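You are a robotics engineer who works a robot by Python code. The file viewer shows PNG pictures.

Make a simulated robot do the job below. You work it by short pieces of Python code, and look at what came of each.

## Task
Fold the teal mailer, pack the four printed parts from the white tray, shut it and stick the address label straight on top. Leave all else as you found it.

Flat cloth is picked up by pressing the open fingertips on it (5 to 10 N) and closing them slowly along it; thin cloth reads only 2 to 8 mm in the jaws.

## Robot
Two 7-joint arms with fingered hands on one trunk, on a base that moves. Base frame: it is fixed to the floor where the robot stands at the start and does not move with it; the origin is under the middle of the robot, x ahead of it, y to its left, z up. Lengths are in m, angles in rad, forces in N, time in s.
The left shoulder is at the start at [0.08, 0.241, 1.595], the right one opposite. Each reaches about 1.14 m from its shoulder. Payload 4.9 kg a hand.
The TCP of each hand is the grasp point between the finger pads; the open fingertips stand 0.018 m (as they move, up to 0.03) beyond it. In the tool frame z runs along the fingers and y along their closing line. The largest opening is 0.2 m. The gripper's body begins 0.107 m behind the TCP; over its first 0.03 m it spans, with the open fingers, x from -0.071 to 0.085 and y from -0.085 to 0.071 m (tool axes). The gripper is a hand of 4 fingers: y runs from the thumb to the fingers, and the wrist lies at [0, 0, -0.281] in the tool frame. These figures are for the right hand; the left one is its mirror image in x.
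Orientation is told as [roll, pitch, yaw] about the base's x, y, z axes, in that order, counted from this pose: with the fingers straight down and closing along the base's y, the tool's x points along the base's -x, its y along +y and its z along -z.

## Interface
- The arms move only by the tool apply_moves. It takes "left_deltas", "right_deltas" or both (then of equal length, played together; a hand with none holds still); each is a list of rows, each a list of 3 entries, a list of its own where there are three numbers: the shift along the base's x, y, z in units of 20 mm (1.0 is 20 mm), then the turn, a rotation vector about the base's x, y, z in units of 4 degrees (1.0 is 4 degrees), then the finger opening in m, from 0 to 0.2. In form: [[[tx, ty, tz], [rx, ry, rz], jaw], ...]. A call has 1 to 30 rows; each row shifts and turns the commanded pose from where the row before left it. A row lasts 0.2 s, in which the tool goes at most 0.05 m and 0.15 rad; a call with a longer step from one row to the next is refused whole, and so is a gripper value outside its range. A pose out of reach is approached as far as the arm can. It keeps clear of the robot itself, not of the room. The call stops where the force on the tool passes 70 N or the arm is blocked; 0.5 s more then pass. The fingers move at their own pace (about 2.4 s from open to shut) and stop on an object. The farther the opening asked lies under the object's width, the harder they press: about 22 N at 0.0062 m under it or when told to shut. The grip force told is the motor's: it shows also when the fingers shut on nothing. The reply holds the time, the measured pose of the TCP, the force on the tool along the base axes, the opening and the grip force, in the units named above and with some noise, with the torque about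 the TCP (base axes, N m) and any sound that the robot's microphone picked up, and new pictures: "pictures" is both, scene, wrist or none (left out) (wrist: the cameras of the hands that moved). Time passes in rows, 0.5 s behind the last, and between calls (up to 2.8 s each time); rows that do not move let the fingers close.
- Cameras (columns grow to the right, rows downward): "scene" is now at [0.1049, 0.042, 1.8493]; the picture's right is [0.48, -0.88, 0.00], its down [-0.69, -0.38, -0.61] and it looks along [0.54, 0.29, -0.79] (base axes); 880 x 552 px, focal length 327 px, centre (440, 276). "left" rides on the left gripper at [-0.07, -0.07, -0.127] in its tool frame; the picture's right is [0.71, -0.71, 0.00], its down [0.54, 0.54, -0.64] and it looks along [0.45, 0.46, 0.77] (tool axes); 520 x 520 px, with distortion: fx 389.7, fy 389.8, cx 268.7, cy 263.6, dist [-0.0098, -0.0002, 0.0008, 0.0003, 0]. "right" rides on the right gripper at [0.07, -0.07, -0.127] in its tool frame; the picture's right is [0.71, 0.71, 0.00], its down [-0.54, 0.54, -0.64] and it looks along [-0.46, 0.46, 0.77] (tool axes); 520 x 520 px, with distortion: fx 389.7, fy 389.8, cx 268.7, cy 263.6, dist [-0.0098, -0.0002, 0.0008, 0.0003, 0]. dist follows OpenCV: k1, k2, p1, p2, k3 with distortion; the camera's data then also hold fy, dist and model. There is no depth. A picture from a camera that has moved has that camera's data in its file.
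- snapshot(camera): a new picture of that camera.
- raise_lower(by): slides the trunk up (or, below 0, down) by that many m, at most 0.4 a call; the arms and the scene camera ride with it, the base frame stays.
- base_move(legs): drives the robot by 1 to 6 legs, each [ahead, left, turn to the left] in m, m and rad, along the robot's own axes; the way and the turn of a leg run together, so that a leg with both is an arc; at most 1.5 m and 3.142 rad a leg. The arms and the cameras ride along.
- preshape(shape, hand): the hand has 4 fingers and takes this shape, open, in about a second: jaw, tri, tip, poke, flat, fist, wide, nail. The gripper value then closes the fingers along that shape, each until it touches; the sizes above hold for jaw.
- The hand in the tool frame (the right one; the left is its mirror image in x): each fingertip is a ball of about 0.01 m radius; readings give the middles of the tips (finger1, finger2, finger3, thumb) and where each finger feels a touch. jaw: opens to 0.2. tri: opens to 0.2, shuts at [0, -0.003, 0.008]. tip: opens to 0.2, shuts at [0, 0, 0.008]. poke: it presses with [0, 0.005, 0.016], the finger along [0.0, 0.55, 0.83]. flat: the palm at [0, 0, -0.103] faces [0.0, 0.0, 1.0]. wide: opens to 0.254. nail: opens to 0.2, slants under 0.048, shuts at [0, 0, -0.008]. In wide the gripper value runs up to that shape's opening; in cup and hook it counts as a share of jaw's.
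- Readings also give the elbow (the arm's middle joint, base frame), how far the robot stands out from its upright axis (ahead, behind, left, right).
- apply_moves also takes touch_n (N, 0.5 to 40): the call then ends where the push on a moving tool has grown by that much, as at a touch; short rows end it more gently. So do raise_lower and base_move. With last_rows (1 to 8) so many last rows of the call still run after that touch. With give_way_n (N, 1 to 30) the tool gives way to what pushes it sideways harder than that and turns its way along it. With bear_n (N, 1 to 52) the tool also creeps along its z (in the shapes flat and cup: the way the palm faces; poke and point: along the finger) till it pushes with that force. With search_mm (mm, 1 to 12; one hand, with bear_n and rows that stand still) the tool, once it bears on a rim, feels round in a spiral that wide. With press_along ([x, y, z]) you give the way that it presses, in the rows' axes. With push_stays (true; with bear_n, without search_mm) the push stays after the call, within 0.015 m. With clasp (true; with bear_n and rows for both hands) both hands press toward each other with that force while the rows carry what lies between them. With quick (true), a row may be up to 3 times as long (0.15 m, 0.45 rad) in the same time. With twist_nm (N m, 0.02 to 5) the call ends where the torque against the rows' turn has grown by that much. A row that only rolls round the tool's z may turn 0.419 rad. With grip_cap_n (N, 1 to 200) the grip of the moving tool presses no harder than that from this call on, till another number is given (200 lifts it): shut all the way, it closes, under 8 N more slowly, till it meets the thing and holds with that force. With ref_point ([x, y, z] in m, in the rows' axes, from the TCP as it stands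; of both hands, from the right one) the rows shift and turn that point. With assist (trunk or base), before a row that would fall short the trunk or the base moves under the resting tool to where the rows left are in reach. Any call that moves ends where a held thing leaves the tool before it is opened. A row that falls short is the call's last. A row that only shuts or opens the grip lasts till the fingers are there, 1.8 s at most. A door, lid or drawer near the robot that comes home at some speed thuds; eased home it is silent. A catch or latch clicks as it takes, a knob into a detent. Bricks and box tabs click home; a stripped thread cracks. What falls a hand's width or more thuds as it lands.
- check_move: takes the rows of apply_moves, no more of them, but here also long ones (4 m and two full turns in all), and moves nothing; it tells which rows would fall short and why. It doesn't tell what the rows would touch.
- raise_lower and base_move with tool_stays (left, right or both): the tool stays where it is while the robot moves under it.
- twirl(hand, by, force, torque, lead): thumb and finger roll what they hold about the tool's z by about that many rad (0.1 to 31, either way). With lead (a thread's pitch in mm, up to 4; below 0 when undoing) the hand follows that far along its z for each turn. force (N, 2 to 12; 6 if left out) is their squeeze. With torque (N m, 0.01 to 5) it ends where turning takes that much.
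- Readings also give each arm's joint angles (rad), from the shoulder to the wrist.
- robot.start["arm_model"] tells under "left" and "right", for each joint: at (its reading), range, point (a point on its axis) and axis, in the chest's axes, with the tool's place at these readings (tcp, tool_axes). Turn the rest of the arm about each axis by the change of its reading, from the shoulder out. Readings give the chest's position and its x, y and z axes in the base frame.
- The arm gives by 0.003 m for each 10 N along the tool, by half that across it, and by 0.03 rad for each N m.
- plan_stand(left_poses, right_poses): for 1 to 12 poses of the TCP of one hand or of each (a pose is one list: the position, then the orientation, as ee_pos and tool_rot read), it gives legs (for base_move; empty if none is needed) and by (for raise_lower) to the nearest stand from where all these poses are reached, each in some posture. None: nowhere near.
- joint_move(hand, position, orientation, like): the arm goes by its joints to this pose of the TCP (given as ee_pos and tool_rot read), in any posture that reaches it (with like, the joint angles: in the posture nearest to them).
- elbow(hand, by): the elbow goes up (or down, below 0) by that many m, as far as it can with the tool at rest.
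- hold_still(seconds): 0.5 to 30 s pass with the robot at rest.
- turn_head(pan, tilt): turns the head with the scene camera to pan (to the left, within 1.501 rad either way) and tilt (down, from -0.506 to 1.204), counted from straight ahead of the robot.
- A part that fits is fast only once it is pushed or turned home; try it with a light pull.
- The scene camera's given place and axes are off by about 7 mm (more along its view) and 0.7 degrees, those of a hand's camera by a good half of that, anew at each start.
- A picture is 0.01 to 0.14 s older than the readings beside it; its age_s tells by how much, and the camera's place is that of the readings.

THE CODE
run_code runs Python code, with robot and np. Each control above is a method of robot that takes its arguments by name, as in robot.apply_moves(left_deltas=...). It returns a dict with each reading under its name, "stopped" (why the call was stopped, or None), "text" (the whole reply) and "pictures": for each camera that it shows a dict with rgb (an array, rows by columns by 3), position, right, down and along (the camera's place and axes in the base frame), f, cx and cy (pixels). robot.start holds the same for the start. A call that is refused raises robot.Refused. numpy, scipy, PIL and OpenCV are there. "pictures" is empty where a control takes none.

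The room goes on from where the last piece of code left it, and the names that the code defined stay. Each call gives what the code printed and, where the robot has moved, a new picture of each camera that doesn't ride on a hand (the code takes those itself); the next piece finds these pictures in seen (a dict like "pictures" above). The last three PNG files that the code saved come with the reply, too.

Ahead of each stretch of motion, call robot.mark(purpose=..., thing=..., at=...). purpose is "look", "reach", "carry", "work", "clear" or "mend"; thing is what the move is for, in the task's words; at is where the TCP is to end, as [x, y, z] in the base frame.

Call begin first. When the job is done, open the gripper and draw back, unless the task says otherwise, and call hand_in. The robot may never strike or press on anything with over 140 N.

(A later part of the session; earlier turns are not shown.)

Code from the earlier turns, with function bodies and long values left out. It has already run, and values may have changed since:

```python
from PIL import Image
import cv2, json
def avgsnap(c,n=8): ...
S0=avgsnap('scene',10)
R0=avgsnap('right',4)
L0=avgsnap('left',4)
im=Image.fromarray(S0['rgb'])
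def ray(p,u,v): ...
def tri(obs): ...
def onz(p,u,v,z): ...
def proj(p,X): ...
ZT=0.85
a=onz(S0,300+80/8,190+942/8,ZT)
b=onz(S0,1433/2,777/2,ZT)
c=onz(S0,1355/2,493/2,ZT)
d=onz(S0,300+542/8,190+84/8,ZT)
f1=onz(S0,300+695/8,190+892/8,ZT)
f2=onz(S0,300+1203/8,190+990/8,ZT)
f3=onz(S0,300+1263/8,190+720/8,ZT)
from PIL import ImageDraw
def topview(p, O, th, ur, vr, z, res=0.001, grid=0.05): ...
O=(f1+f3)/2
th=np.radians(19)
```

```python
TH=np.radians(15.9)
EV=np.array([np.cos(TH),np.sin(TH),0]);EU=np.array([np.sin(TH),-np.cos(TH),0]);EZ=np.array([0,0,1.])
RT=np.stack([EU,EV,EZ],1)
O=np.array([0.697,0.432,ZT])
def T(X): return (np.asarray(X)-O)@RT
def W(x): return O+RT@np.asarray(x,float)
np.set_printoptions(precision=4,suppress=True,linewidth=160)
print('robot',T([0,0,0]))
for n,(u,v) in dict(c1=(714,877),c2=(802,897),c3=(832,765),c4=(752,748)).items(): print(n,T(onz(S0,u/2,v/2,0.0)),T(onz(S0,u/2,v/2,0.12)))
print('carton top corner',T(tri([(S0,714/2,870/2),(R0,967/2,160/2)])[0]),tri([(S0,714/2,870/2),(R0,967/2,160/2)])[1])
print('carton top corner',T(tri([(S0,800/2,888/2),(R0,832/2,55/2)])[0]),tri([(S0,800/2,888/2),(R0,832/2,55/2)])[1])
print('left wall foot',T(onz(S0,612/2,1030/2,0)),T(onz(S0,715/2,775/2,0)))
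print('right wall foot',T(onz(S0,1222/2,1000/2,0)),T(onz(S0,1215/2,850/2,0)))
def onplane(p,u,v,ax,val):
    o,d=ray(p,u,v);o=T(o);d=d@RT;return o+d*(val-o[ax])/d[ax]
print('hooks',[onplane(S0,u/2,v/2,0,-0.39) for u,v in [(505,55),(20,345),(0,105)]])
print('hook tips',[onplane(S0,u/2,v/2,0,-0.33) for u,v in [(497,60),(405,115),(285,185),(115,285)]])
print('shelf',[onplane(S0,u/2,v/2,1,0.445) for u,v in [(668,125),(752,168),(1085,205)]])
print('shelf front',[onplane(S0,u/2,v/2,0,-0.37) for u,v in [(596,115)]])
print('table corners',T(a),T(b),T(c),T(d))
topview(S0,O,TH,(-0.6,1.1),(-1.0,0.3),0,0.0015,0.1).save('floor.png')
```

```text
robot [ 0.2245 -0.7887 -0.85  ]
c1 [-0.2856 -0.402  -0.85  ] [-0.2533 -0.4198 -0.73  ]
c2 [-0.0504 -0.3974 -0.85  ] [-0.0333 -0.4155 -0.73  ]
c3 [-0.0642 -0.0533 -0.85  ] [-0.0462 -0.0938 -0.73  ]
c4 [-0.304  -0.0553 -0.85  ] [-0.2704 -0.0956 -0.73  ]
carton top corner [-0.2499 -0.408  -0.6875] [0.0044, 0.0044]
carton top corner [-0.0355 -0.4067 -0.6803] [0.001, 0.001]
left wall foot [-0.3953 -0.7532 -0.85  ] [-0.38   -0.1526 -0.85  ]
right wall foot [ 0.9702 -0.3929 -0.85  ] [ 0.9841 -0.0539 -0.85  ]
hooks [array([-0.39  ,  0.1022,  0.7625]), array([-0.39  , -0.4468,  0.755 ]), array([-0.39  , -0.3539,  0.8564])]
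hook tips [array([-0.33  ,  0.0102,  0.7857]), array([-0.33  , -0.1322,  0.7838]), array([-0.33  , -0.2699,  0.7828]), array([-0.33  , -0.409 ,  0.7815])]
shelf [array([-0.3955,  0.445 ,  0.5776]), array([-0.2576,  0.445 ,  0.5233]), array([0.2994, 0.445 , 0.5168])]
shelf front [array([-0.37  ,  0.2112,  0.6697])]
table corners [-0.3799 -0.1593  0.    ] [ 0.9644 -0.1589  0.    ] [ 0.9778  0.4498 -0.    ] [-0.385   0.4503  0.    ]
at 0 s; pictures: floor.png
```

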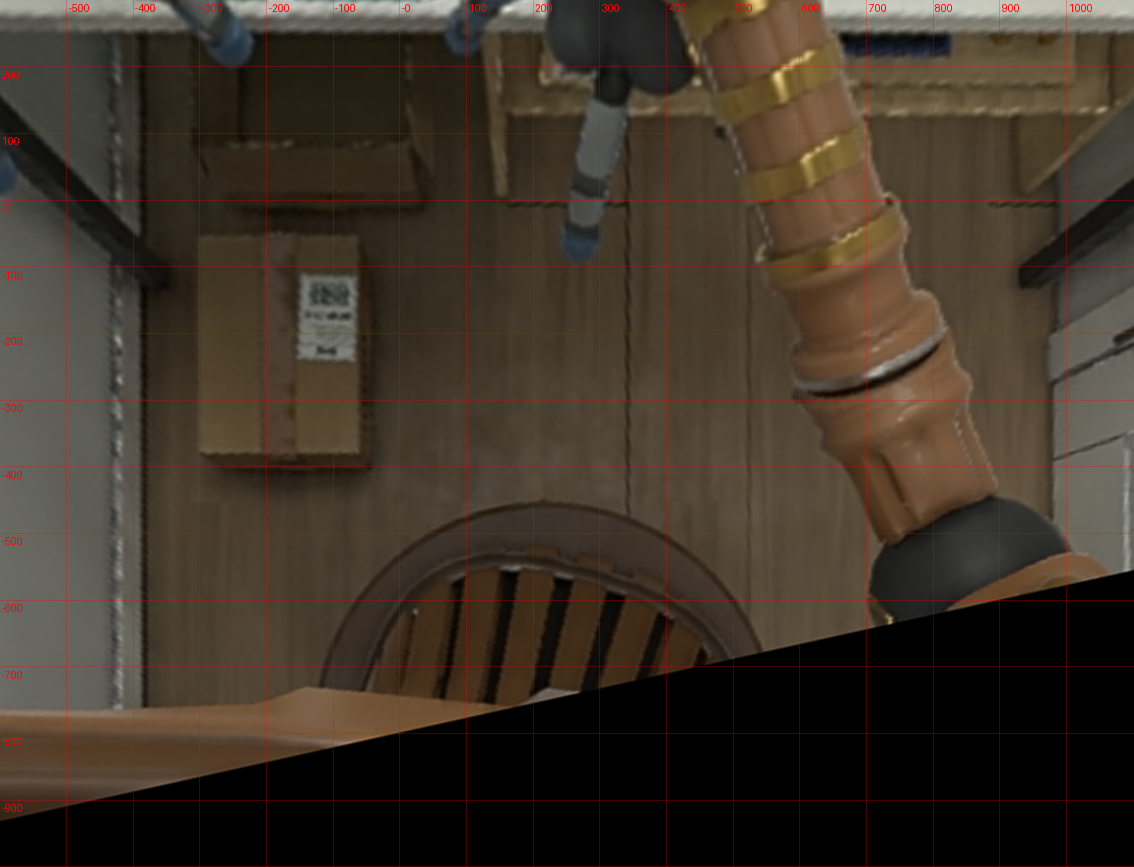

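```python
from scipy.spatial.transform import Rotation as Rot, Slerp
from scipy.optimize import least_squares
RZ0=np.diag([-1.,1,-1])
def rpy2R(r): return Rot.from_euler('xyz',r).as_matrix()@RZ0
def R2rpy(R): return Rot.from_matrix(R@RZ0.T).as_euler('xyz')
AM=robot.start['arm_model']
def rod(a,t):
    a=np.asarray(a,float);a=a/np.linalg.norm(a);K=np.array([[0,-a[2],a[1]],[a[2],0,-a[0]],[-a[1],a[0],0]])
    return np.eye(3)+np.sin(t)*K+(1-np.cos(t))*K@K
def fk(h,q):
    m=AM[h];R=np.eye(3);t=np.zeros(3);pts=[]
    for i in range(7):
        p=np.array(m['point'][i]);pts.append(R@p+t)
        Ri=rod(m['axis'][i],q[i]-m['at'][i]);t=R@(p-Ri@p)+t;R=R@Ri
    return R@np.array(m['tcp'])+t,R@np.array(m['tool_axes']).T,np.array(pts)
for h in ['left','right']:
    p,R,pts=fk(h,AM[h]['at']);print(h,np.linalg.norm(pts[3]-pts[1]),np.linalg.norm(pts[5]-pts[3]),np.linalg.norm(p-pts[5]))
    p,R,pts=fk(h,[0,0,0,0.035,0,0,0]);print(p,R,pts,sep='\n')
def ik(h,p,R,q0=None,n=6):
    lo,hi=np.array(AM[h]['range']).T
    best=None;rng=np.random.default_rng(0)
    for k in range(n):
        qs=np.clip(np.array(AM[h]['at'] if q0 is None else q0)+(rng.normal(0,0.7,7) if k else 0),lo+.02,hi-.02)
        def f(q):
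            pp,RR,_=fk(h,q)
            return np.r_[pp-p,0.2*Rot.from_matrix(RR@R.T).as_rotvec(),0.001*(q-qs)]
        s=least_squares(f,qs,bounds=(lo+.01,hi-.01),max_nfev=60)
        e=np.linalg.norm(s.fun[:6])
        if best is None or e<best[0]: best=(e,s.x)
        if e<0.001: break
    return best
def tool(zdir,ydir):
    # axes given in the table frame -> base-frame rotation
    z=np.array(zdir,float);z/=np.linalg.norm(z);y=np.array(ydir,float);y-=z*(y@z);y/=np.linalg.norm(y)
    return RT@np.stack([np.cross(y,z),y,z],1)
def test_stand(u,v,hd,zc,poses):
    C=W([u,v,0]);C[2]=zc;Rc=rod([0,0,1],TH+np.radians(hd));out=[]
    for h,x,R in poses:
        e,q=ik(h,Rc.T@(W(np.array(x)/1000)-C),Rc.T@R,n=3)
        pts=fk(h,q)[2]
        out.append('%s e%.0f el%s q4 %.2f q6 %.2f'%(h[0],e*1000,np.round(T(Rc@pts[3]+C)*1000),q[3],q[5]))
    return out
D=[0,0,-1]
poses=[('right',(60,-150,0),tool(D,[0,1,0])),('right',(185,215,0),tool(D,[-1,0,0])),('right',(110,310,0),tool(D,[-1,0,0])),('right',(285,0,0),tool(D,[-1,0,0])),('right',(40,0,72),tool(D,[-1,0,0])),('right',(550,-90,0),tool(D,[-1,0,0])),('right',(0,0,20),tool(D,[-1,0,0])),
('left',(-80,0,10),tool([0.3,0.1,-1],[-1,0,0])),('left',(-285,0,0),tool(D,[-1,0,0])),('left',(-270,210,70),tool([0,1,-0.6],[0,0,1])),('left',(-110,310,0),tool(D,[-1,0,0]))]
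for st in [(0.27,-0.55,10,1.5),(0.27,-0.55,15,1.4),(0.2,-0.64,15,1.4)]:
    print(st);print('\n'.join(test_stand(*st,poses)))
```

```text
left 0.4490984858580576 0.4148087752205828 0.28070322406413506
[ 0.1035  0.2399 -1.1408]
[[ 0.0001  0.9993  0.0373]
 [ 1.     -0.0002  0.002 ]
 [ 0.002   0.0373 -0.9993]]
[[ 0.076   0.2374  0.1111]
 [ 0.0763  0.2376  0.0008]
 [ 0.0766  0.2379 -0.1333]
 [ 0.1188  0.2385 -0.4463]
 [ 0.0824  0.2388 -0.5798]
 [ 0.0929  0.2393 -0.8603]
 [ 0.0956  0.2395 -0.9302]]
right 0.44909123794614386 0.4148464053116527 0.2808035968430604
[ 0.1035 -0.2419 -1.1419]
[[ 0.0002  0.9993  0.0375]
 [ 1.     -0.0003  0.0021]
 [ 0.0021  0.0375 -0.9993]]
[[ 0.076  -0.2445  0.1101]
 [ 0.0762 -0.2443 -0.0002]
 [ 0.0766 -0.2441 -0.1344]
 [ 0.1188 -0.2433 -0.4473]
 [ 0.0824 -0.243  -0.5808]
 [ 0.0929 -0.2424 -0.8613]
 [ 0.0955 -0.2423 -0.9313]]
(0.27, -0.55, 10, 1.5)
r e0 el[ 412. -359.  215.] q4 1.67 q6 -1.83
r e0 el[ 387. -145.  323.] q4 0.92 q6 -1.57
r e32 el[309. -71. 461.] q4 0.19 q6 -1.11
r e0 el[ 469. -365.  207.] q4 1.78 q6 -1.85
r e0 el[ 358. -251.  263.] q4 1.46 q6 -1.89
r e0 el[ 522. -497.  206.] q4 2.08 q6 -1.85
r e0 el[ 335. -244.  276.] q4 1.25 q6 -1.73
l e0 el[  10. -400.  217.] q4 1.66 q6 -1.84
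l e16 el[-282. -440.  330.] q4 1.50 q6 -1.46
l e0 el[ -10. -354.  233.] q4 1.38 q6 -0.89
l e32 el[ -42. -114.  462.] q4 0.19 q6 -1.07
(0.27, -0.55, 15, 1.4)
r e0 el[ 445. -225.  144.] q4 1.90 q6 -2.00
r e0 el[ 387. -140.  207.] q4 1.25 q6 -1.85
r e0 el[306. -46. 364.] q4 0.42 q6 -1.47
r e0 el[ 587. -250.  144.] q4 2.01 q6 -2.00
r e0 el[ 410. -126.  213.] q4 1.67 q6 -2.00
r e0 el[ 672. -462.  144.] q4 2.31 q6 -2.00
r e0 el[ 323. -228.  175.] q4 1.50 q6 -1.98
l e0 el[ 154. -287.  203.] q4 1.78 q6 -2.00
l e43 el[-318. -488.  260.] q4 1.73 q6 -1.50
l e0 el[ -16. -351.  144.] q4 1.54 q6 -1.05
l e21 el[ -44. -116.  412.] q4 0.19 q6 -1.26
(0.2, -0.64, 15, 1.4)
r e0 el[ 223. -506.  144.] q4 1.90 q6 -2.00
r e0 el[ 336. -171.  259.] q4 0.96 q6 -1.72
r e28 el[ 266. -103.  412.] q4 0.19 q6 -1.25
r e0 el[ 258. -391.  145.] q4 1.85 q6 -2.00
r e0 el[ 371. -208.  214.] q4 1.60 q6 -2.00
r e0 el[ 638. -477.  160.] q4 2.07 q6 -1.95
r e0 el[ 278. -285.  183.] q4 1.45 q6 -1.96
l e0 el[   7. -392.  173.] q4 1.56 q6 -1.95
l e0 el[ -86. -354.  196.] q4 1.35 q6 -1.87
l e0 el[ -63. -388.  172.] q4 1.36 q6 -0.91
l e70 el[ -77. -201.  412.] q4 0.19 q6 -1.03
at 0 s; pictures: none, as the robot has not moved
```

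```python
last=dict(robot.start)
def show(r,full=False):
    global last
    last=r
    s='t=%.1f stopped=%s'%(r['time'],r['stopped'])
    for h in ['left','right']:
        R=RT.T@rpy2R(r[h+'_tool_rot'])
        s+='\n %s p%s z%s y%s F%s w%.4f g%.1f %s el%s'%(h[0].upper(),np.round(T(r[h+'_ee_pos'])*1000,1),np.round(R[:,2],2),np.round(R[:,1],2),np.round(np.array(r[h+'_ft_force'])@RT,1),r[h+'_gripper_width'],r[h+'_grasp_force'],r[h+'_shape'],np.round(T(r[h+'_elbow'])*1000))
    known=set(robot.start.keys())
    ex={k:v for k,v in r.items() if k not in known}
    if ex: s+='\n '+str(ex)
    print(s)
    if full: print(r['text'])
robot.mark(purpose='reach',thing='teal mailer',at=[float(x) for x in W([0.086,-0.105,0.17])])
r=robot.base_move(legs=[[0.222,-0.024,0.452]])
show(r,True)
print(T(r['robot x, y, heading'][:2]+[0]))
S1=avgsnap('scene',6);R1=avgsnap('right',3);L1=avgsnap('left',3)
Image.fromarray(R1['rgb']).resize((1040,1040),Image.LANCZOS).save('r.png')
topview(R1,O,TH,(-0.35,0.25),(-0.2,0.45),ZT,0.0005).save('topR.png')
```

```text
t=2.5 stopped=None
 L p[-236.  -250.1  265.7] z[ 0. -0. -1.] y[-0.98 -0.18 -0.  ] F[ 0.4 -0.3  0.2] w0.1999 g0.1 jaw el[-257. -641.  398.]
 R p[  80.6 -104.   170.8] z[ 0. -0. -1.] y[-0.98 -0.18 -0.  ] F[-0.4  0.6 -1. ] w0.1998 g0.1 jaw el[ 397. -337.  316.]
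time: 2.5
left_ee_pos: [0.3918, 0.5905, 1.1157]
left_tool_rot: [-0.001, 0.004, 0.458]
left_ft_force: [-0.2, -0.5, 0.2]
left_moment: [-0.01, 0.01, -0.01]
left_gripper_width: 0.1999
left_grasp_force: 0.1
left_shape: jaw
left_fingertips: [[-0.1096, -0.0001, 0.0088], [0.0005, 0.1106, 0.008], [0.1101, -0.0003, 0.0078], [0.0003, -0.1098, 0.008]]
left_joint angles: [-1.23, -0.702, 1.37, 2.325, 0.777, -2.014, 1.888]
left_elbow: [0.0104, 0.504, 1.2476]
right_ee_pos: [0.6191, 0.326, 1.0208]
right_tool_rot: [-0.002, 0.004, 0.457]
right_ft_force: [0.5, 0.6, -1.0]
right_moment: [-0.03, 0.02, 0.0]
right_gripper_width: 0.1998
right_grasp_force: 0.1
right_shape: jaw
right_fingertips: [[0.1097, -0.0005, 0.0082], [0.0001, 0.1091, 0.0081], [-0.1082, -0.0005, 0.0076], [0.0002, -0.1096, 0.0082]]
right_joint angles: [-0.365, 0.22, -0.37, 1.799, 0.087, -2.004, -0.806]
right_elbow: [0.4815, -0.0424, 1.1662]
trunk travel left (down, up): [-0.613, 0.227]
robot x, y, heading: [0.2198, 0.0294, 0.45]
stands out: [0.61, 0.3, 0.61, 0.338]
chest position: [0.2241, 0.0327, 1.5947]
chest axes: [[0.8969, 0.4422, -0.0033], [-0.4422, 0.8969, -0.0022], [0.002, 0.0035, 1.0]]
head pan, tilt: [0.496, 0.906]
[ 0.2565 -0.5692 -0.85  ]
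at 2 s; pictures: scene, r.png, topR.png
```

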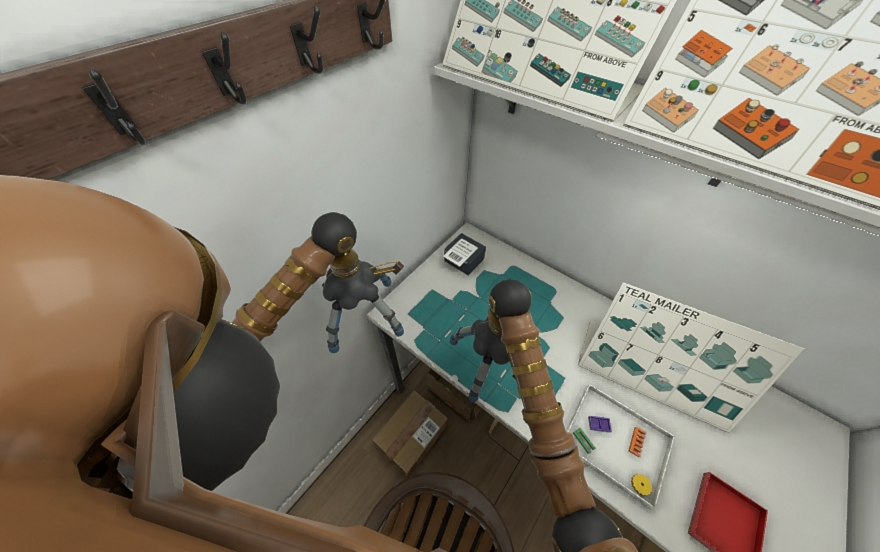

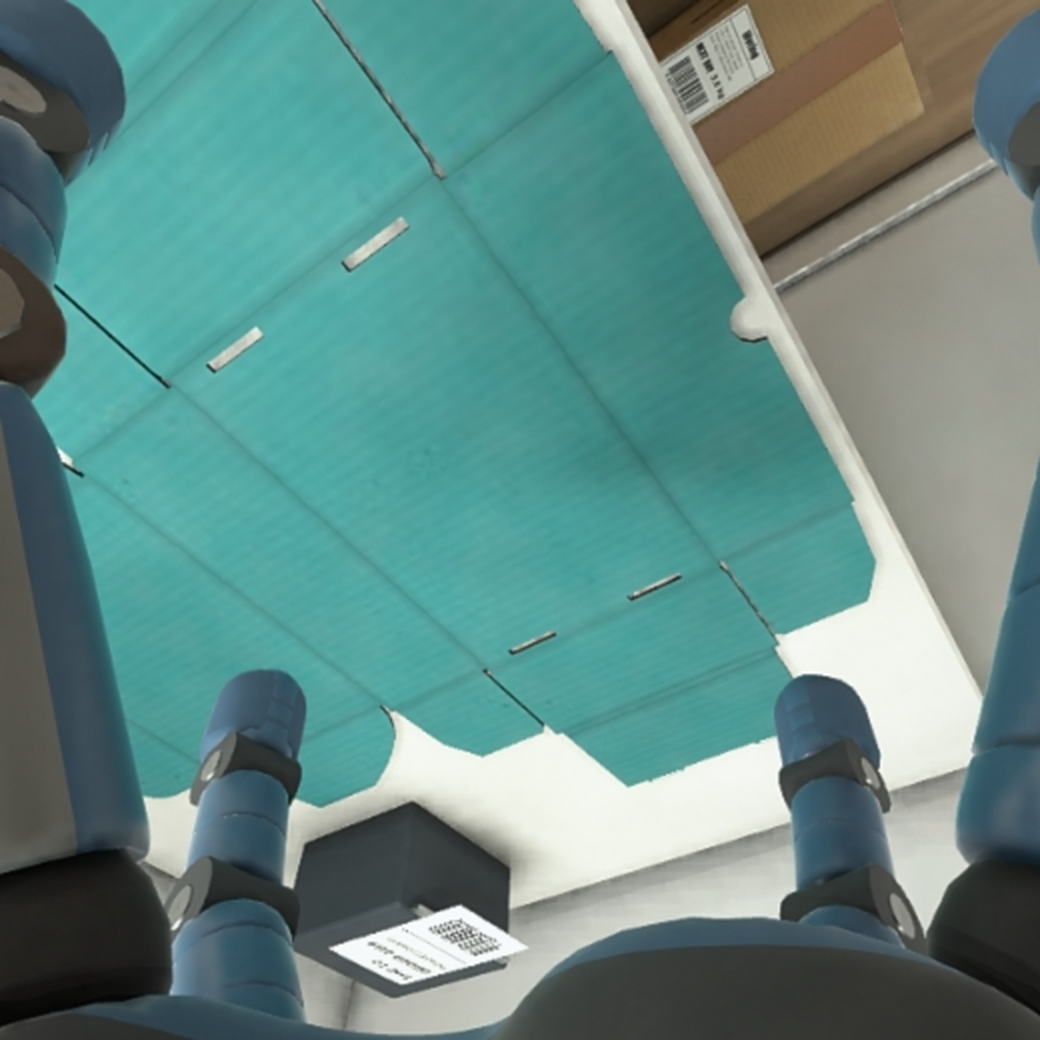

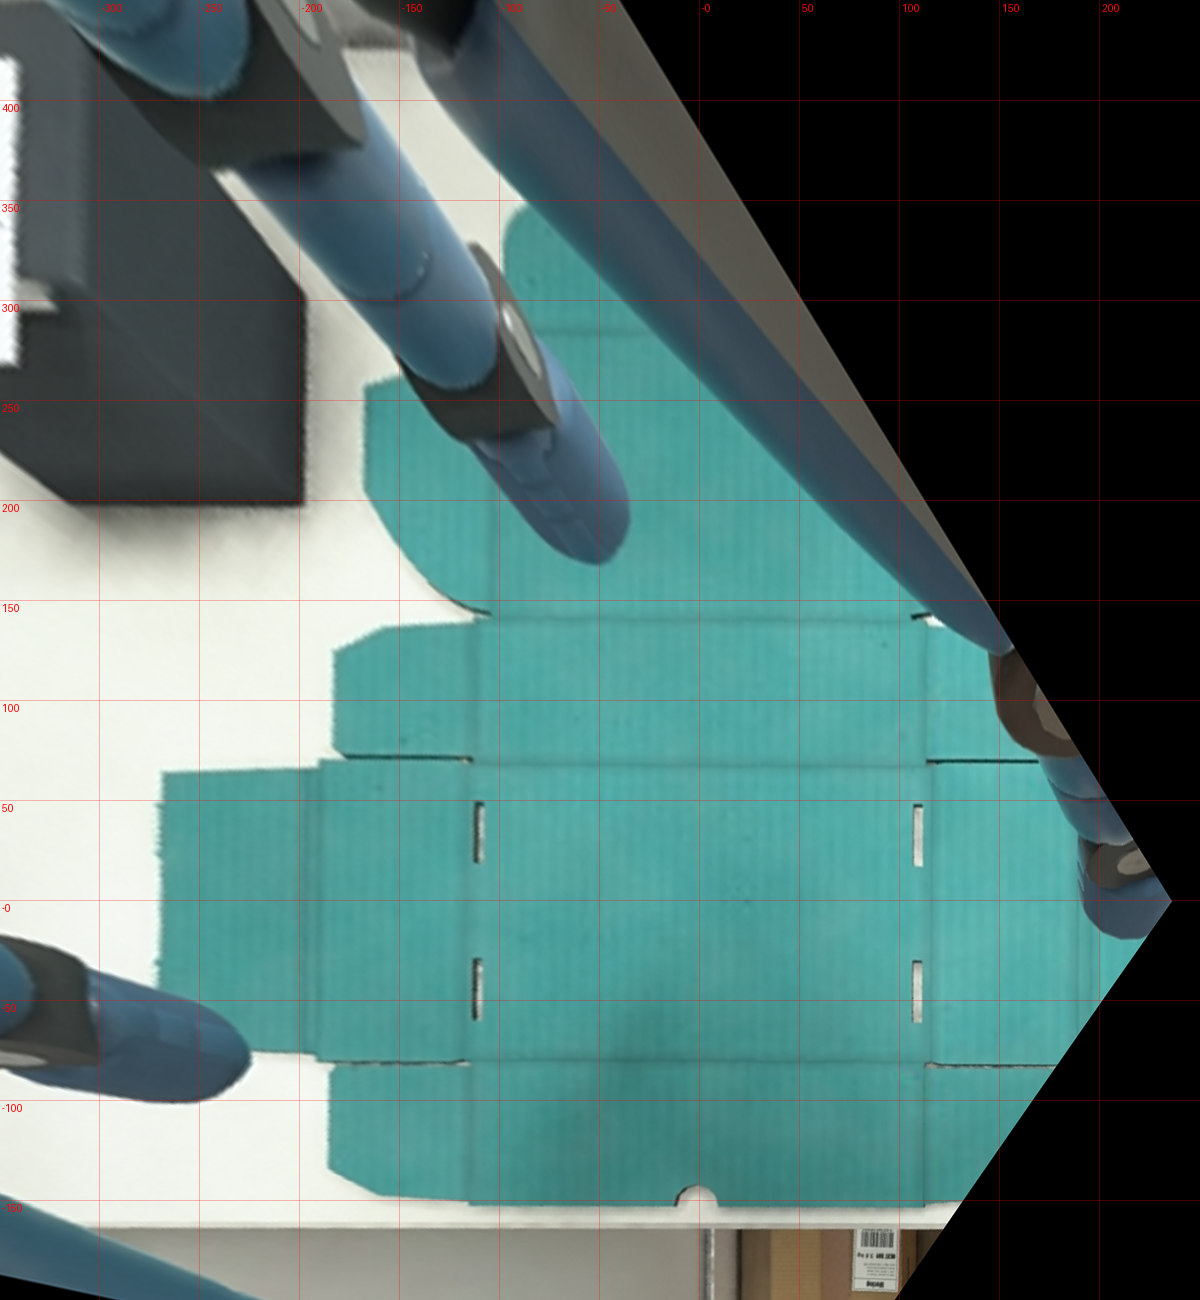

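```python
O=O-0.006*EV
robot.mark(purpose='reach',thing='front wall of the teal mailer',at=[float(x) for x in W([0.06,-0.13,0.04])])
r=robot.preshape(shape='nail',hand='right');show(r)
print(r['right_fingertips'])
R2=avgsnap('right',3);S2=avgsnap('scene',4)
Image.fromarray(R2['rgb']).resize((1040,1040),Image.LANCZOS).save('r.png')
Image.fromarray(S2['rgb']).crop((380,230,620,430)).resize((1200,1000),Image.BICUBIC).save('s.png')
```

```text
t=3.4 stopped=None
 L p[-236.9 -245.7  267.1] z[ 0. -0. -1.] y[-0.98 -0.18 -0.  ] F[ 0.7  0.2 -0.2] w0.1999 g0.0 jaw el[-257. -636.  398.]
 R p[ 80.3 -98.4 170.6] z[ 0. -0. -1.] y[-0.98 -0.18 -0.  ] F[ 0.  -0.3  0. ] w0.1998 g0.0 nail el[ 398. -336.  317.]
[[0.1465, -0.0003, -0.0126], [0.0001, 0.1091, 0.0081], [-0.1467, 0.0004, -0.0131], [0.0002, -0.1096, 0.0082]]
at 3 s; pictures: scene, r.png, s.png
```

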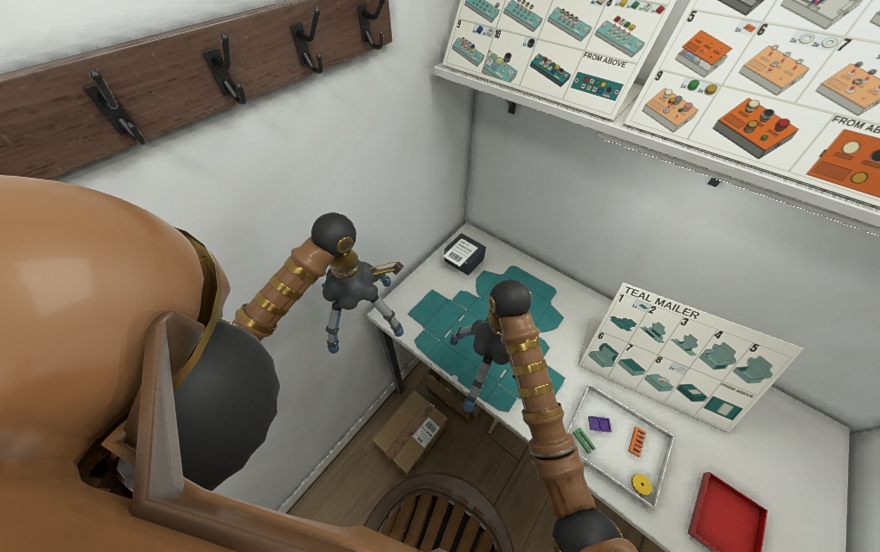

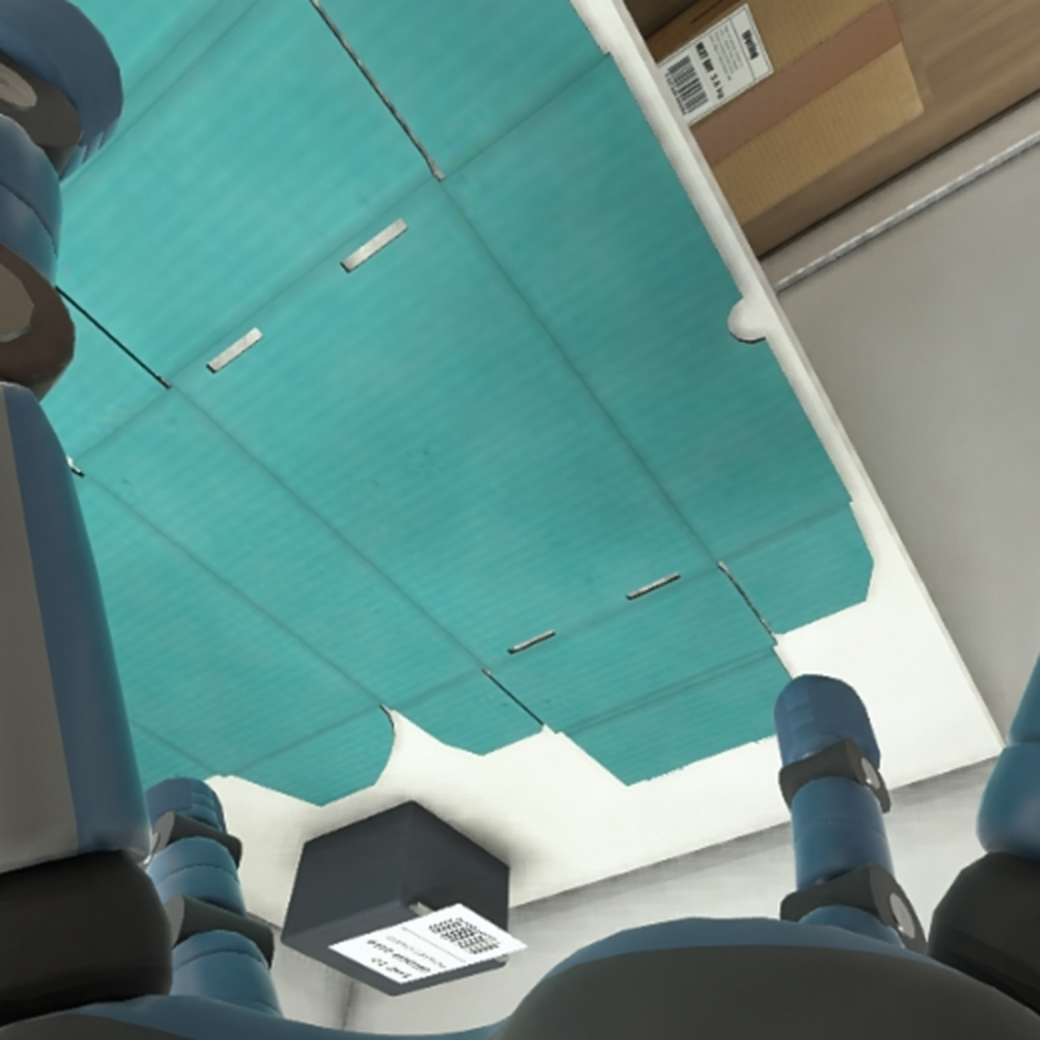

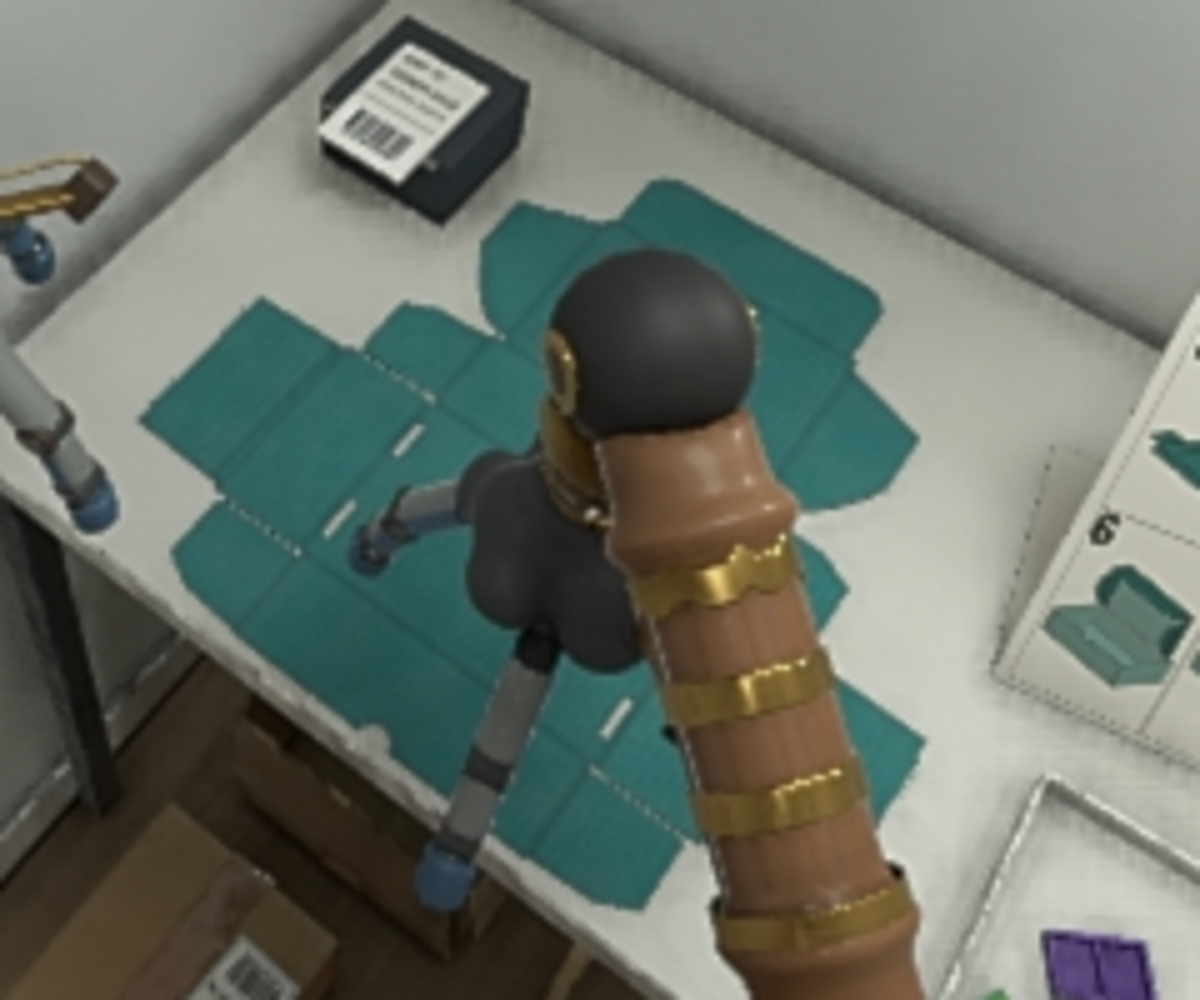

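```python
def meas(h,r=None):
    r=r or last
    return T(r[h+'_ee_pos'])*1000, RT.T@rpy2R(r[h+'_tool_rot'])
def ori(z,y):
    z=np.array(z,float);z/=np.linalg.norm(z);y=np.array(y,float);y=y-z*(y@z);y/=np.linalg.norm(y)
    return np.stack([np.cross(y,z),y,z],1)
def rot(ax,deg): return rod(ax,np.radians(deg))
cmd={}
def sync(*hs):
    for h in hs or ('left','right'):
        p,R=meas(h);cmd[h]=[p,R,cmd[h][2] if h in cmd else 0.2]
sync()
def Wm(p): return [round(float(x),4) for x in W(np.array(p,float)/1000)]
def plan(paths,step=40.,astep=7.5,smooth=0):
    """paths: {hand:[(p,R,jaw),...]} same number of waypoints per hand; None keeps the value"""
    hs=list(paths);n=len(paths[hs[0]]);seq={h:[list(cmd[h])] for h in hs}
    for i in range(n):
        seg={};k=1
        for h in hs:
            p0,R0,j0=seq[h][-1];w=list(paths[h][i])+[None]*3
            p1=p0 if w[0] is None else np.array(w[0],float);R1=R0 if w[1] is None else w[1];j1=j0 if w[2] is None else w[2]
            rv=Rot.from_matrix(R1@R0.T).as_rotvec();seg[h]=(p0,R0,j0,p1,rv,j1)
            st=step if w[3] is None else w[3]
            k=max(k,int(np.ceil(np.linalg.norm(p1-p0)/st-1e-6)),int(np.ceil(np.degrees(np.linalg.norm(rv))/astep-1e-6)))
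        for h in hs:
            p0,R0,j0,p1,rv,j1=seg[h]
            for s in range(1,k+1):
                t=s/k;seq[h].append([p0+(p1-p0)*t,Rot.from_rotvec(rv*t).as_matrix()@R0,j1])
    for _ in range(smooth):
        for h in hs:
            P=np.array([s[0] for s in seq[h]])
            for i in range(1,len(P)-1): seq[h][i][0]=(P[i-1]+2*P[i]+P[i+1])/4
    return seq
def rows_of(s):
    out=[]
    for a,b in zip(s[:-1],s[1:]):
        dp=RT@(b[0]-a[0])/20.;rv=np.degrees(RT@Rot.from_matrix(b[1]@a[1].T).as_rotvec())/4
        out.append([[float(x) for x in dp],[float(x) for x in rv],float(b[2])])
    return out
def check(left=None,right=None,**kw):
    paths={h:p for h,p in (('left',left),('right',right)) if p}
    seq=plan(paths,**kw);n=len(list(seq.values())[0])
    if n>31:
        idx=np.unique(np.linspace(0,n-1,31).round().astype(int));seq={h:[s[i] for i in idx] for h,s in seq.items()}
    r=robot.check_move(**{h+'_deltas':rows_of(s) for h,s in seq.items()})
    print(n-1,'rows:',r['text'][:900])
def go(left=None,right=None,step=40.,astep=7.5,smooth=0,quiet=False,**kw):
    global last
    paths={h:p for h,p in (('left',left),('right',right)) if p}
    seq=plan(paths,step,astep,smooth);rows={h:rows_of(s) for h,s in seq.items()};n=len(list(rows.values())[0])
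    for i in range(0,n,30):
        r=robot.apply_moves(**{h+'_deltas':rw[i:i+30] for h,rw in rows.items()},**kw);last=r
        for h in seq: cmd[h]=list(seq[h][min(i+30,n)])
        if r['stopped'] or 'bear_n' in kw or 'give_way_n' in kw:
            sync(*seq)
            if r['stopped']: break
    if not quiet: show(r)
    for h in seq:
        p,R=meas(h);e=p-cmd[h][0];a=np.degrees(np.linalg.norm(Rot.from_matrix(R@cmd[h][1].T).as_rotvec()))
        if np.linalg.norm(e)>2 or a>1.2: print('  !',h,'off cmd by',np.round(e,1),'deg %.1f'%a)
    return r
def tips(h):
    p,R=meas(h);return p+1000*np.array(last[h+'_fingertips'])@R.T
def mark(purpose,thing,p): robot.mark(purpose=purpose,thing=thing,at=Wm(p))
def save(p,name,crop=None,s=2):
    im=Image.fromarray(p['rgb'])
    if crop: im=im.crop(crop)
    im.resize((int(im.size[0]*s),int(im.size[1]*s)),Image.BICUBIC).save(name)
def scrop(p,c=(0,20,40),hw=(130,100),s=4.5,name='s.png'):
    u,v=proj(p,W(np.array(c)/1000));save(p,name,(int(u-hw[0]),int(v-hw[1]),int(u+hw[0]),int(v+hw[1])),s)
RL=ori([0.25,0.0,-1],[-1,0,0])
RR=ori([0,0.12,-1],[0,1,0])
check(left=[((-90,0,110),RL,0.02),((-70,25,40),RL,0.02)],right=[((80,-115,100),rot([0,0,1],40)@RR,0.04),((70,-128,30),RR,0.04)])
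```

```text
15 rows: left hand would fall short: row 8, 9, 10, 11, 12, 13, 14, 15 (row 8: joint 1 at its end (1 is at the shoulder); short by 0.03 m and 0.035 rad; another posture of the arm reaches the last pose; with assist the robot looks for a place from which the rows are in reach)
left fingertips at the last pose, as now bent (base frame): [[0.802, 0.531, 0.882], [0.667, 0.603, 0.855], [0.591, 0.47, 0.881], [0.726, 0.398, 0.908]]
right fingertips at the last pose, as now bent (base frame): [[0.546, 0.466, 0.894], [0.692, 0.356, 0.886], [0.625, 0.185, 0.894], [0.483, 0.296, 0.86]]
at 3 s; pictures: scene
```

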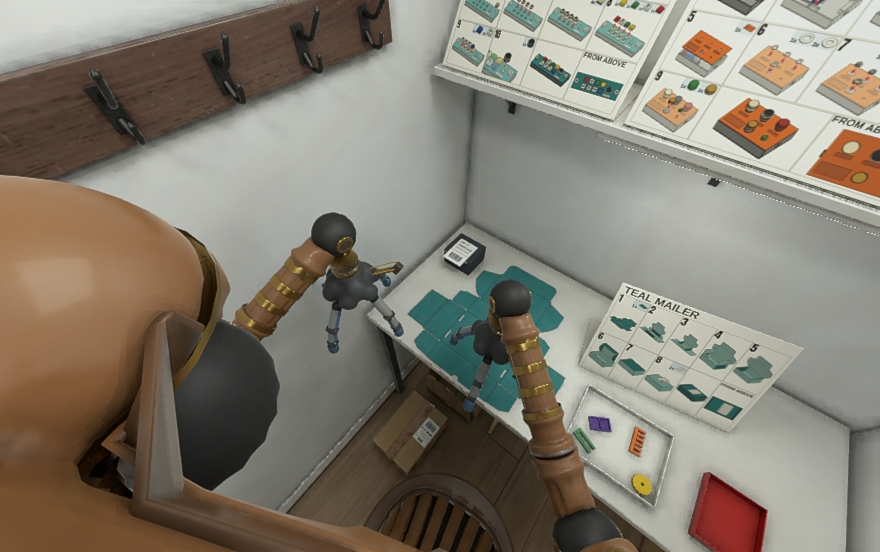

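```python
def chest(r=None):
    r=r or last
    return np.array(r['chest position']),np.array(r['chest axes']).T
def ikT(h,p,R,q0=None,dz=0,n=4):
    C,Rc=chest();C=C+[0,0,dz]
    return ik(h,Rc.T@(W(np.array(p)/1000)-C),Rc.T@RT@R,q0=last[h+'_joint angles'] if q0 is None else q0,n=n)
def fkT(h,q,dz=0):
    C,Rc=chest();C=C+[0,0,dz];p,R,pts=fk(h,q)
    return T(Rc@p+C)*1000,RT.T@Rc@R,T(pts@Rc.T+C)*1000
print(fkT('left',last['left_joint angles'])[0],meas('left')[0])
RL=ori([0.25,0.0,-1],[1,-1,0])
for dz in (0,-0.12):
  for q0 in ([0,-0.5,0,1.5,0,-1.8,2.4],[0,-0.5,0,1.5,0,-1.8,-2.4],[0.3,-0.3,0.4,1.5,0,-1.8,-2.4]):
    e,q=ikT('left',(-110,0,170+dz*1000),RL,q0=q0,dz=dz,n=1);print(dz,round(e,4),q,fkT('left',q,dz)[2][3])
e,q=ikT('left',(-110,0,170),RL,q0=[0,-0.5,0,1.5,0,-1.8,-2.4],n=1)
qa=np.array(last['left_joint angles'])
for t in np.linspace(0,1,7):
    p,R,pts=fkT('left',qa+(q-qa)*t);print(round(t,2),p,R[:,2],pts[3],pts[5])
```

```text
[-233.4105 -247.4305  268.1437] [-236.9262 -245.7225  267.1   ]
0 0.0 [-0.7908  0.7175  1.4684  1.6819 -0.5736 -1.9196  2.9919] [ 143.4552 -260.1087  410.8626]
0 0.0 [ 0.4518  0.2885 -0.3638  1.6821  0.3708 -1.9971 -2.5101] [ -78.3354 -385.919   327.3595]
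0 0.0 [ 0.4516  0.2885 -0.3635  1.6821  0.3707 -1.9971 -2.5101] [ -78.3082 -385.9165  327.3548]
-0.12 0.0 [-0.7908  0.7175  1.4684  1.6819 -0.5736 -1.9196  2.9919] [ 143.4552 -260.1087  290.8626]
-0.12 0.0 [ 0.4518  0.2885 -0.3638  1.6821  0.3708 -1.9971 -2.5101] [ -78.3354 -385.919   207.3595]
-0.12 0.0 [ 0.4516  0.2885 -0.3635  1.6821  0.3707 -1.9971 -2.5101] [ -78.3082 -385.9165  207.3548]
0.0 [-233.4105 -247.4305  268.1437] [ 0.0001 -0.0001 -1.    ] [-258.3875 -633.2239  398.4937] [-233.4062 -247.4243  548.8483]
0.17 [-159.2716 -283.1651  177.5705] [ 0.1971 -0.1008 -0.9752] [-166.8551 -654.5566  350.951 ] [-214.5354 -254.8998  451.3259]
0.33 [ -72.2115 -268.4402  127.1349] [ 0.3582 -0.1221 -0.9256] [ -82.6875 -633.2408  317.9057] [-172.7058 -234.2436  386.9946]
0.5 [  -6.8722 -209.7732  113.2804] [ 0.4516 -0.0952 -0.8872] [ -24.2407 -578.4009  299.9379] [-133.6011 -183.1506  362.3329]
0.67 [  13.0525 -128.545   124.9401] [ 0.4652 -0.0492 -0.8839] [  -3.383  -506.2461  296.5394] [-117.538  -114.8497  373.0428]
0.83 [-21.866  -50.6917 147.8731] [ 0.395  -0.0081 -0.9187] [ -23.2656 -436.0585  306.3241] [-132.7915  -48.5043  405.7238]
1.0 [-110.0194    0.065   169.9587] [ 0.2425  0.0002 -0.9702] [ -78.3354 -385.919   327.3595] [-178.1468   -0.0345  442.2715]
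at 3 s; pictures: none, as the robot has not moved
```

```python
qa=np.array(last['left_joint angles'])
for tgt,Rr in [((-170,-130,200),RL),((-190,-100,200),RL),((-200,-150,180),ori([0.1,0.1,-1],[1,-1,0])),((-170,-60,170),ori([0.1,0.1,-1],[1,-1,0]))]:
  for q0 in ([0,-0.3,0.3,1.9,0,-1.9,-2.0],[-0.5,-0.3,0.8,1.9,0,-1.9,-2.0],[0.4,0,-0.2,1.9,0,-1.9,-2.4]):
    e,q=ikT('left',tgt,Rr,q0=q0,n=1)
    tr=[fkT('left',qa+(q-qa)*t) for t in np.linspace(0,1,11)]
    P=np.array([x[0] for x in tr]);E=np.array([x[2][3] for x in tr])
    print(tgt,round(e,4),q,'umax',P[:,0].max().round(),'at',P[P[:,0].argmax()].round(),'umin',P[:,0].min().round(),'zmin',P[:,2].min().round(),'elbow',E[-1].round())
```

```text
(-170, -130, 200) 0.0 [-1.5635 -0.5692  1.5553  1.9835  0.865  -1.8833 -2.2328] umax -170.0 at [-170. -130.  200.] umin -233.0 zmin 200.0 elbow [-237. -532.  368.]
(-170, -130, 200) 0.0 [-1.5644 -0.5083  1.6006  1.9835  0.8118 -1.9318 -2.279 ] umax -170.0 at [-170. -130.  200.] umin -233.0 zmin 200.0 elbow [-216. -527.  355.]
(-170, -130, 200) 0.0 [-1.5632 -0.5353  1.5799  1.9835  0.8358 -1.9106 -2.2581] umax -170.0 at [-170. -130.  200.] umin -233.0 zmin 200.0 elbow [-225. -529.  361.]
(-190, -100, 200) 0.0 [ 1.3931  0.4269 -1.282   1.8883  0.7144 -1.9971 -2.3933] umax 66.0 at [  66. -152.  199.] umin -233.0 zmin 159.0 elbow [-189. -488.  343.]
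(-190, -100, 200) 0.0 [ 1.393   0.4269 -1.282   1.8883  0.7144 -1.9971 -2.3933] umax 66.0 at [  66. -152.  199.] umin -233.0 zmin 159.0 elbow [-189. -488.  343.]
(-190, -100, 200) 0.0 [ 1.3931  0.4269 -1.2821  1.8883  0.7144 -1.9971 -2.3933] umax 66.0 at [  66. -152.  199.] umin -233.0 zmin 159.0 elbow [-189. -488.  343.]
(-200, -150, 180) 0.0001 [-1.1662 -0.152   1.474   2.0743  0.3145 -1.9971 -2.7005] umax -200.0 at [-200. -150.  180.] umin -233.0 zmin 180.0 elbow [ -69. -528.  302.]
(-200, -150, 180) 0.0 [-1.2425 -0.3054  1.4446  2.0741  0.4638 -1.9345 -2.5348] umax -200.0 at [-200. -150.  180.] umin -233.0 zmin 180.0 elbow [-126. -554.  317.]
(-200, -150, 180) 0.0001 [-1.1649 -0.1514  1.4731  2.0744  0.3139 -1.9971 -2.7012] umax -200.0 at [-200. -150.  180.] umin -233.0 zmin 180.0 elbow [ -69. -528.  302.]
(-170, -60, 170) 0.0 [ 0.0393  0.1239  0.2356  1.8987  0.1129 -1.9711 -2.7642] umax -109.0 at [-109. -169.  127.] umin -233.0 zmin 125.0 elbow [ -23. -436.  306.]
(-170, -60, 170) 0.0 [-0.375   0.1531  0.6965  1.8987  0.0399 -1.9762 -2.8381] umax -149.0 at [-149. -128.  143.] umin -233.0 zmin 139.0 elbow [   0. -424.  308.]
(-170, -60, 170) 0.0 [ 0.43    0.1227 -0.1901  1.8987  0.1672 -1.9639 -2.7092] umax -66.0 at [ -66. -205.  119.] umin -233.0 zmin 119.0 elbow [ -41. -445.  306.]
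at 3 s; pictures: none, as the robot has not moved
```

```python
RR=ori([0,0.12,-1],[0,1,0])
RL1=ori([0,0,-1],[np.cos(np.radians(85)),np.sin(np.radians(85)),0])
mark('reach','front wall of the teal mailer',(90,-130,30))
r=go(left=[((-215,-200,215),RL1,0.012)],right=[((90,-130,30),RR,0.04)])
print(r['left_joint angles'],r['right_joint angles'],r['right_fingertips'],r['left_fingertips'])
R3=avgsnap('right',3)
save(R3,'r.png')
```

```text
t=4.5 stopped=stopped in row 4 (left hand): the arm was blocked (forearm on something outside); the commanded pose is now the measured one
 L p[-233.1 -237.5  257.7] z[-0.   -0.01 -1.  ] y[-1.    0.08  0.  ] F[-0.5 -0.1 -0.1] w0.1493 g0.1 jaw el[-312. -634.  450.]
 R p[  81.  -103.5  152.7] z[-0.01  0.01 -1.  ] y[-1.    0.07  0.01] F[-0.1  0.9  0.2] w0.1506 g0.1 nail el[ 405. -349.  317.]
 {"left joints allow a turn about the tool's z of": [4.887, -1.396], "right joints allow a turn about the tool's z of": [3.665, -2.443], 'the left forearm leant on something, up to 26 N': '', 'stops so far': 1, 'stopped in row 4 (left hand)': 'the arm was blocked (forearm on something outside); the commanded pose is now the measured one'}
[-1.314, -0.869, 1.307, 2.304, 0.873, -1.868, 1.784] [-0.389, 0.182, -0.344, 1.794, 0.061, -1.943, -0.567] [[0.1465, -0.0003, -0.0126], [0.0, 0.0783, 0.0091], [-0.1467, 0.0004, -0.0131], [0.0004, -0.0863, 0.0093]] [[-0.0787, -0.0001, 0.0083], [-0.0002, 0.0792, 0.008], [0.08, -0.0007, 0.0084], [0.0, -0.087, 0.0081]]
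at 5 s; pictures: scene, r.png
```

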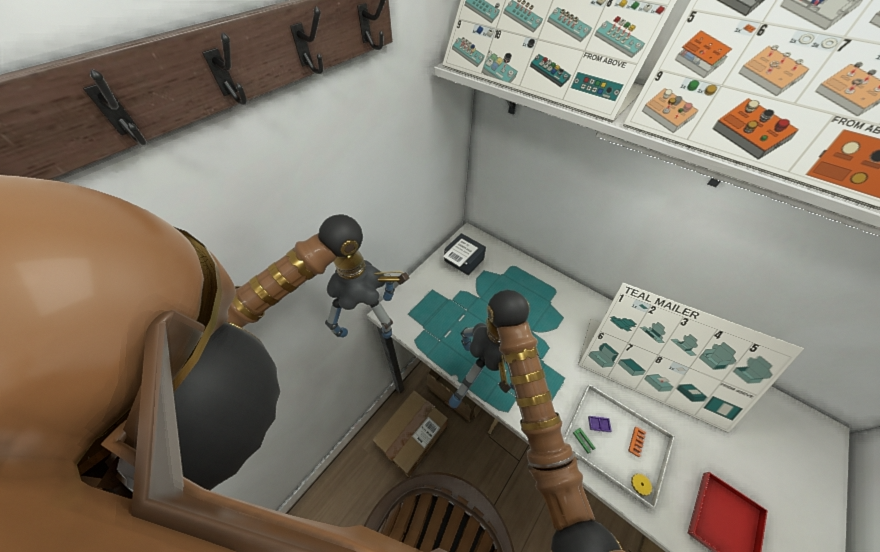

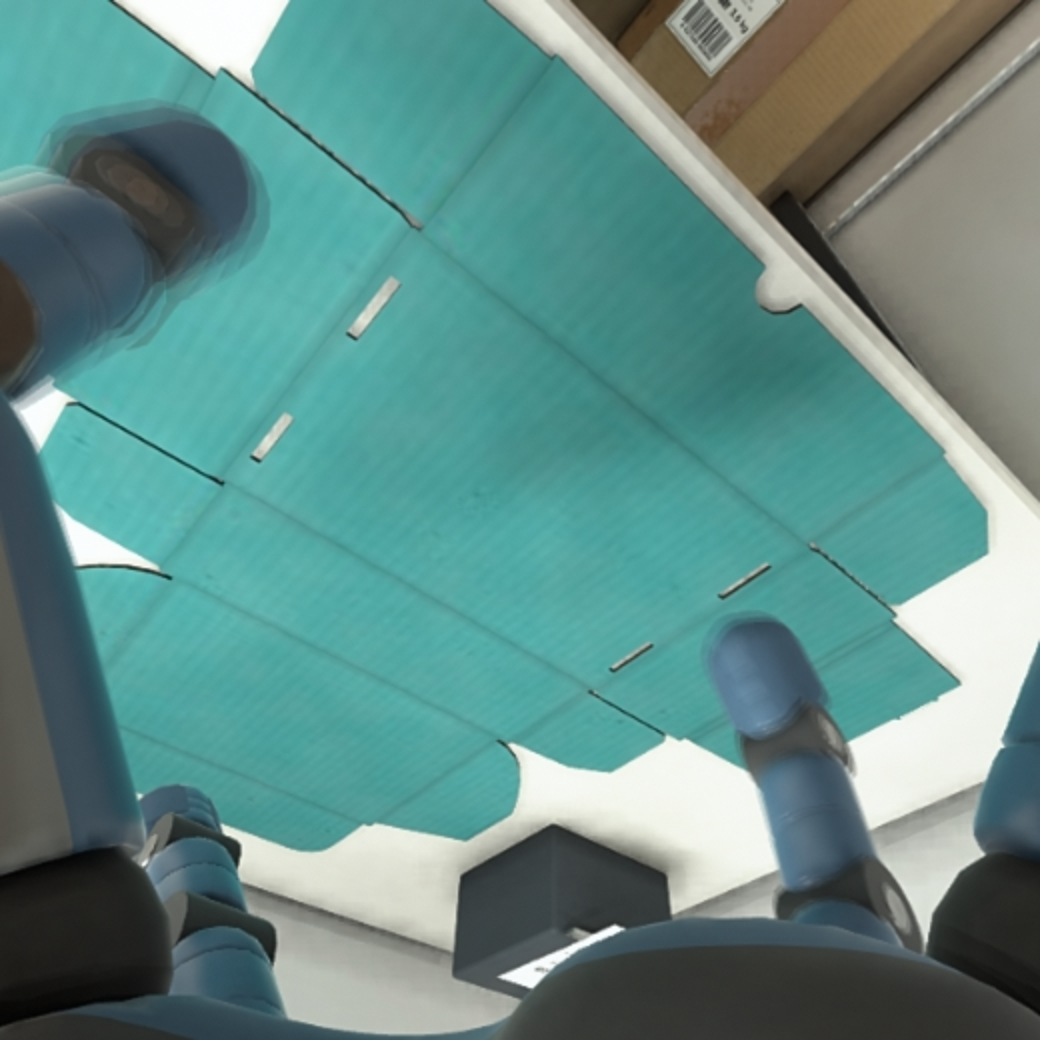

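```python
def refresh():
    global last
    r=robot.snapshot(camera='scene');last=r;return r
r=refresh();show(r)
qa=np.array(last['left_joint angles'])
Rj=ori([0.12,0.1,-1],[1,-1,0]);tgt=(-160,-30,150)
e,q=ikT('left',tgt,Rj,q0=[0,-0.3,0.3,1.9,0,-1.9,-2.0],n=1);print(e,q)
for t in np.linspace(0,1,9):
    p,R,pts=fkT('left',qa+(q-qa)*t);print(round(t,2),p.round(),pts[3].round(),pts[5].round(),(p+R@np.array([-70,-70,-127])).round())
```

```text
Traceback (most recent call last):
  File "code13", line 5, in <module>
    r=refresh();show(r)
                ~~~~^^^
  File "code7", line 6, in show
    s='t=%.1f stopped=%s'%(r['time'],r['stopped'])
                           ~^^^^^^^^
KeyError: 'time'
at 6 s; pictures: none, as the robot has not moved
```

```python
print({k:v for k,v in last.items() if k!='pictures'})
r=robot.hold_still(seconds=0.5);show(r)
qa=np.array(last['left_joint angles'])
Rj=ori([0.12,0.1,-1],[1,-1,0]);tgt=(-160,-30,150)
e,q=ikT('left',tgt,Rj,q0=[0,-0.3,0.3,1.9,0,-1.9,-2.0],n=1);print(e,q)
for t in np.linspace(0,1,9):
    p,R,pts=fkT('left',qa+(q-qa)*t);print(round(t,2),p.round(),pts[3].round(),pts[5].round(),(p+R@np.array([-70,-70,-127])).round())
print(last['right_fingertips'],last['left_fingertips'])
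```

```text
{'stopped': None, 'text': 'taken', 'taken': ''}
t=6.8 stopped=None
 L p[-232.7 -237.9  258.1] z[-0.   -0.01 -1.  ] y[-1.    0.07  0.  ] F[ 0.4 -0.4  0.7] w0.0167 g10.9 jaw el[-312. -634.  450.]
 R p[  81.3 -103.9  152.9] z[-0.01  0.01 -1.  ] y[-1.    0.07  0.01] F[ 0.1  0.4 -0.3] w0.0409 g0.1 nail el[ 408. -348.  312.]
 {'left_mean force': [-0.2, 0.14, -0.24], 'right_mean force': [0.34, 0.03, 0.14], 'stops so far': 1}
5.069397076195674e-06 [ 0.0335  0.1635  0.2127  1.7954  0.1218 -1.9114 -2.7389]
0.0 [-232. -240.  260.] [-313. -633.  449.] [-230. -238.  541.] [-156. -174.  386.]
0.12 [-210. -270.  198.] [-253. -661.  404.] [-230. -254.  478.] [-124. -234.  330.]
0.25 [-175. -282.  149.] [-189. -669.  367.] [-216. -260.  425.] [ -97. -287.  290.]
0.38 [-135. -274.  113.] [-128. -658.  337.] [-195. -251.  386.] [ -84. -321.  258.]
0.5 [-102. -244.   92.] [ -75. -628.  315.] [-173. -228.  363.] [ -92. -325.  231.]
0.62 [ -82. -198.   86.] [ -36. -584.  302.] [-158. -192.  356.] [-121. -294.  210.]
0.75 [ -83. -142.   95.] [ -13. -531.  297.] [-155. -147.  366.] [-166. -228.  203.]
0.88 [-109.  -83.  117.] [ -10. -474.  300.] [-167. -101.  391.] [-220. -138.  220.]
1.0 [-160.  -30.  150.] [ -26. -419.  311.] [-193.  -58.  427.] [-273.  -42.  264.]
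[[0.1441, -0.0001, -0.0121], [-0.0006, 0.0286, -0.0091], [-0.1436, 0.0002, -0.0118], [0.0002, -0.0296, -0.0086]] [[-0.0106, -0.001, 0.0044], [0.0007, 0.0105, 0.0049], [0.0098, -0.0009, 0.0041], [-0.0001, -0.0143, 0.0049]]
at 7 s; pictures: scene
```

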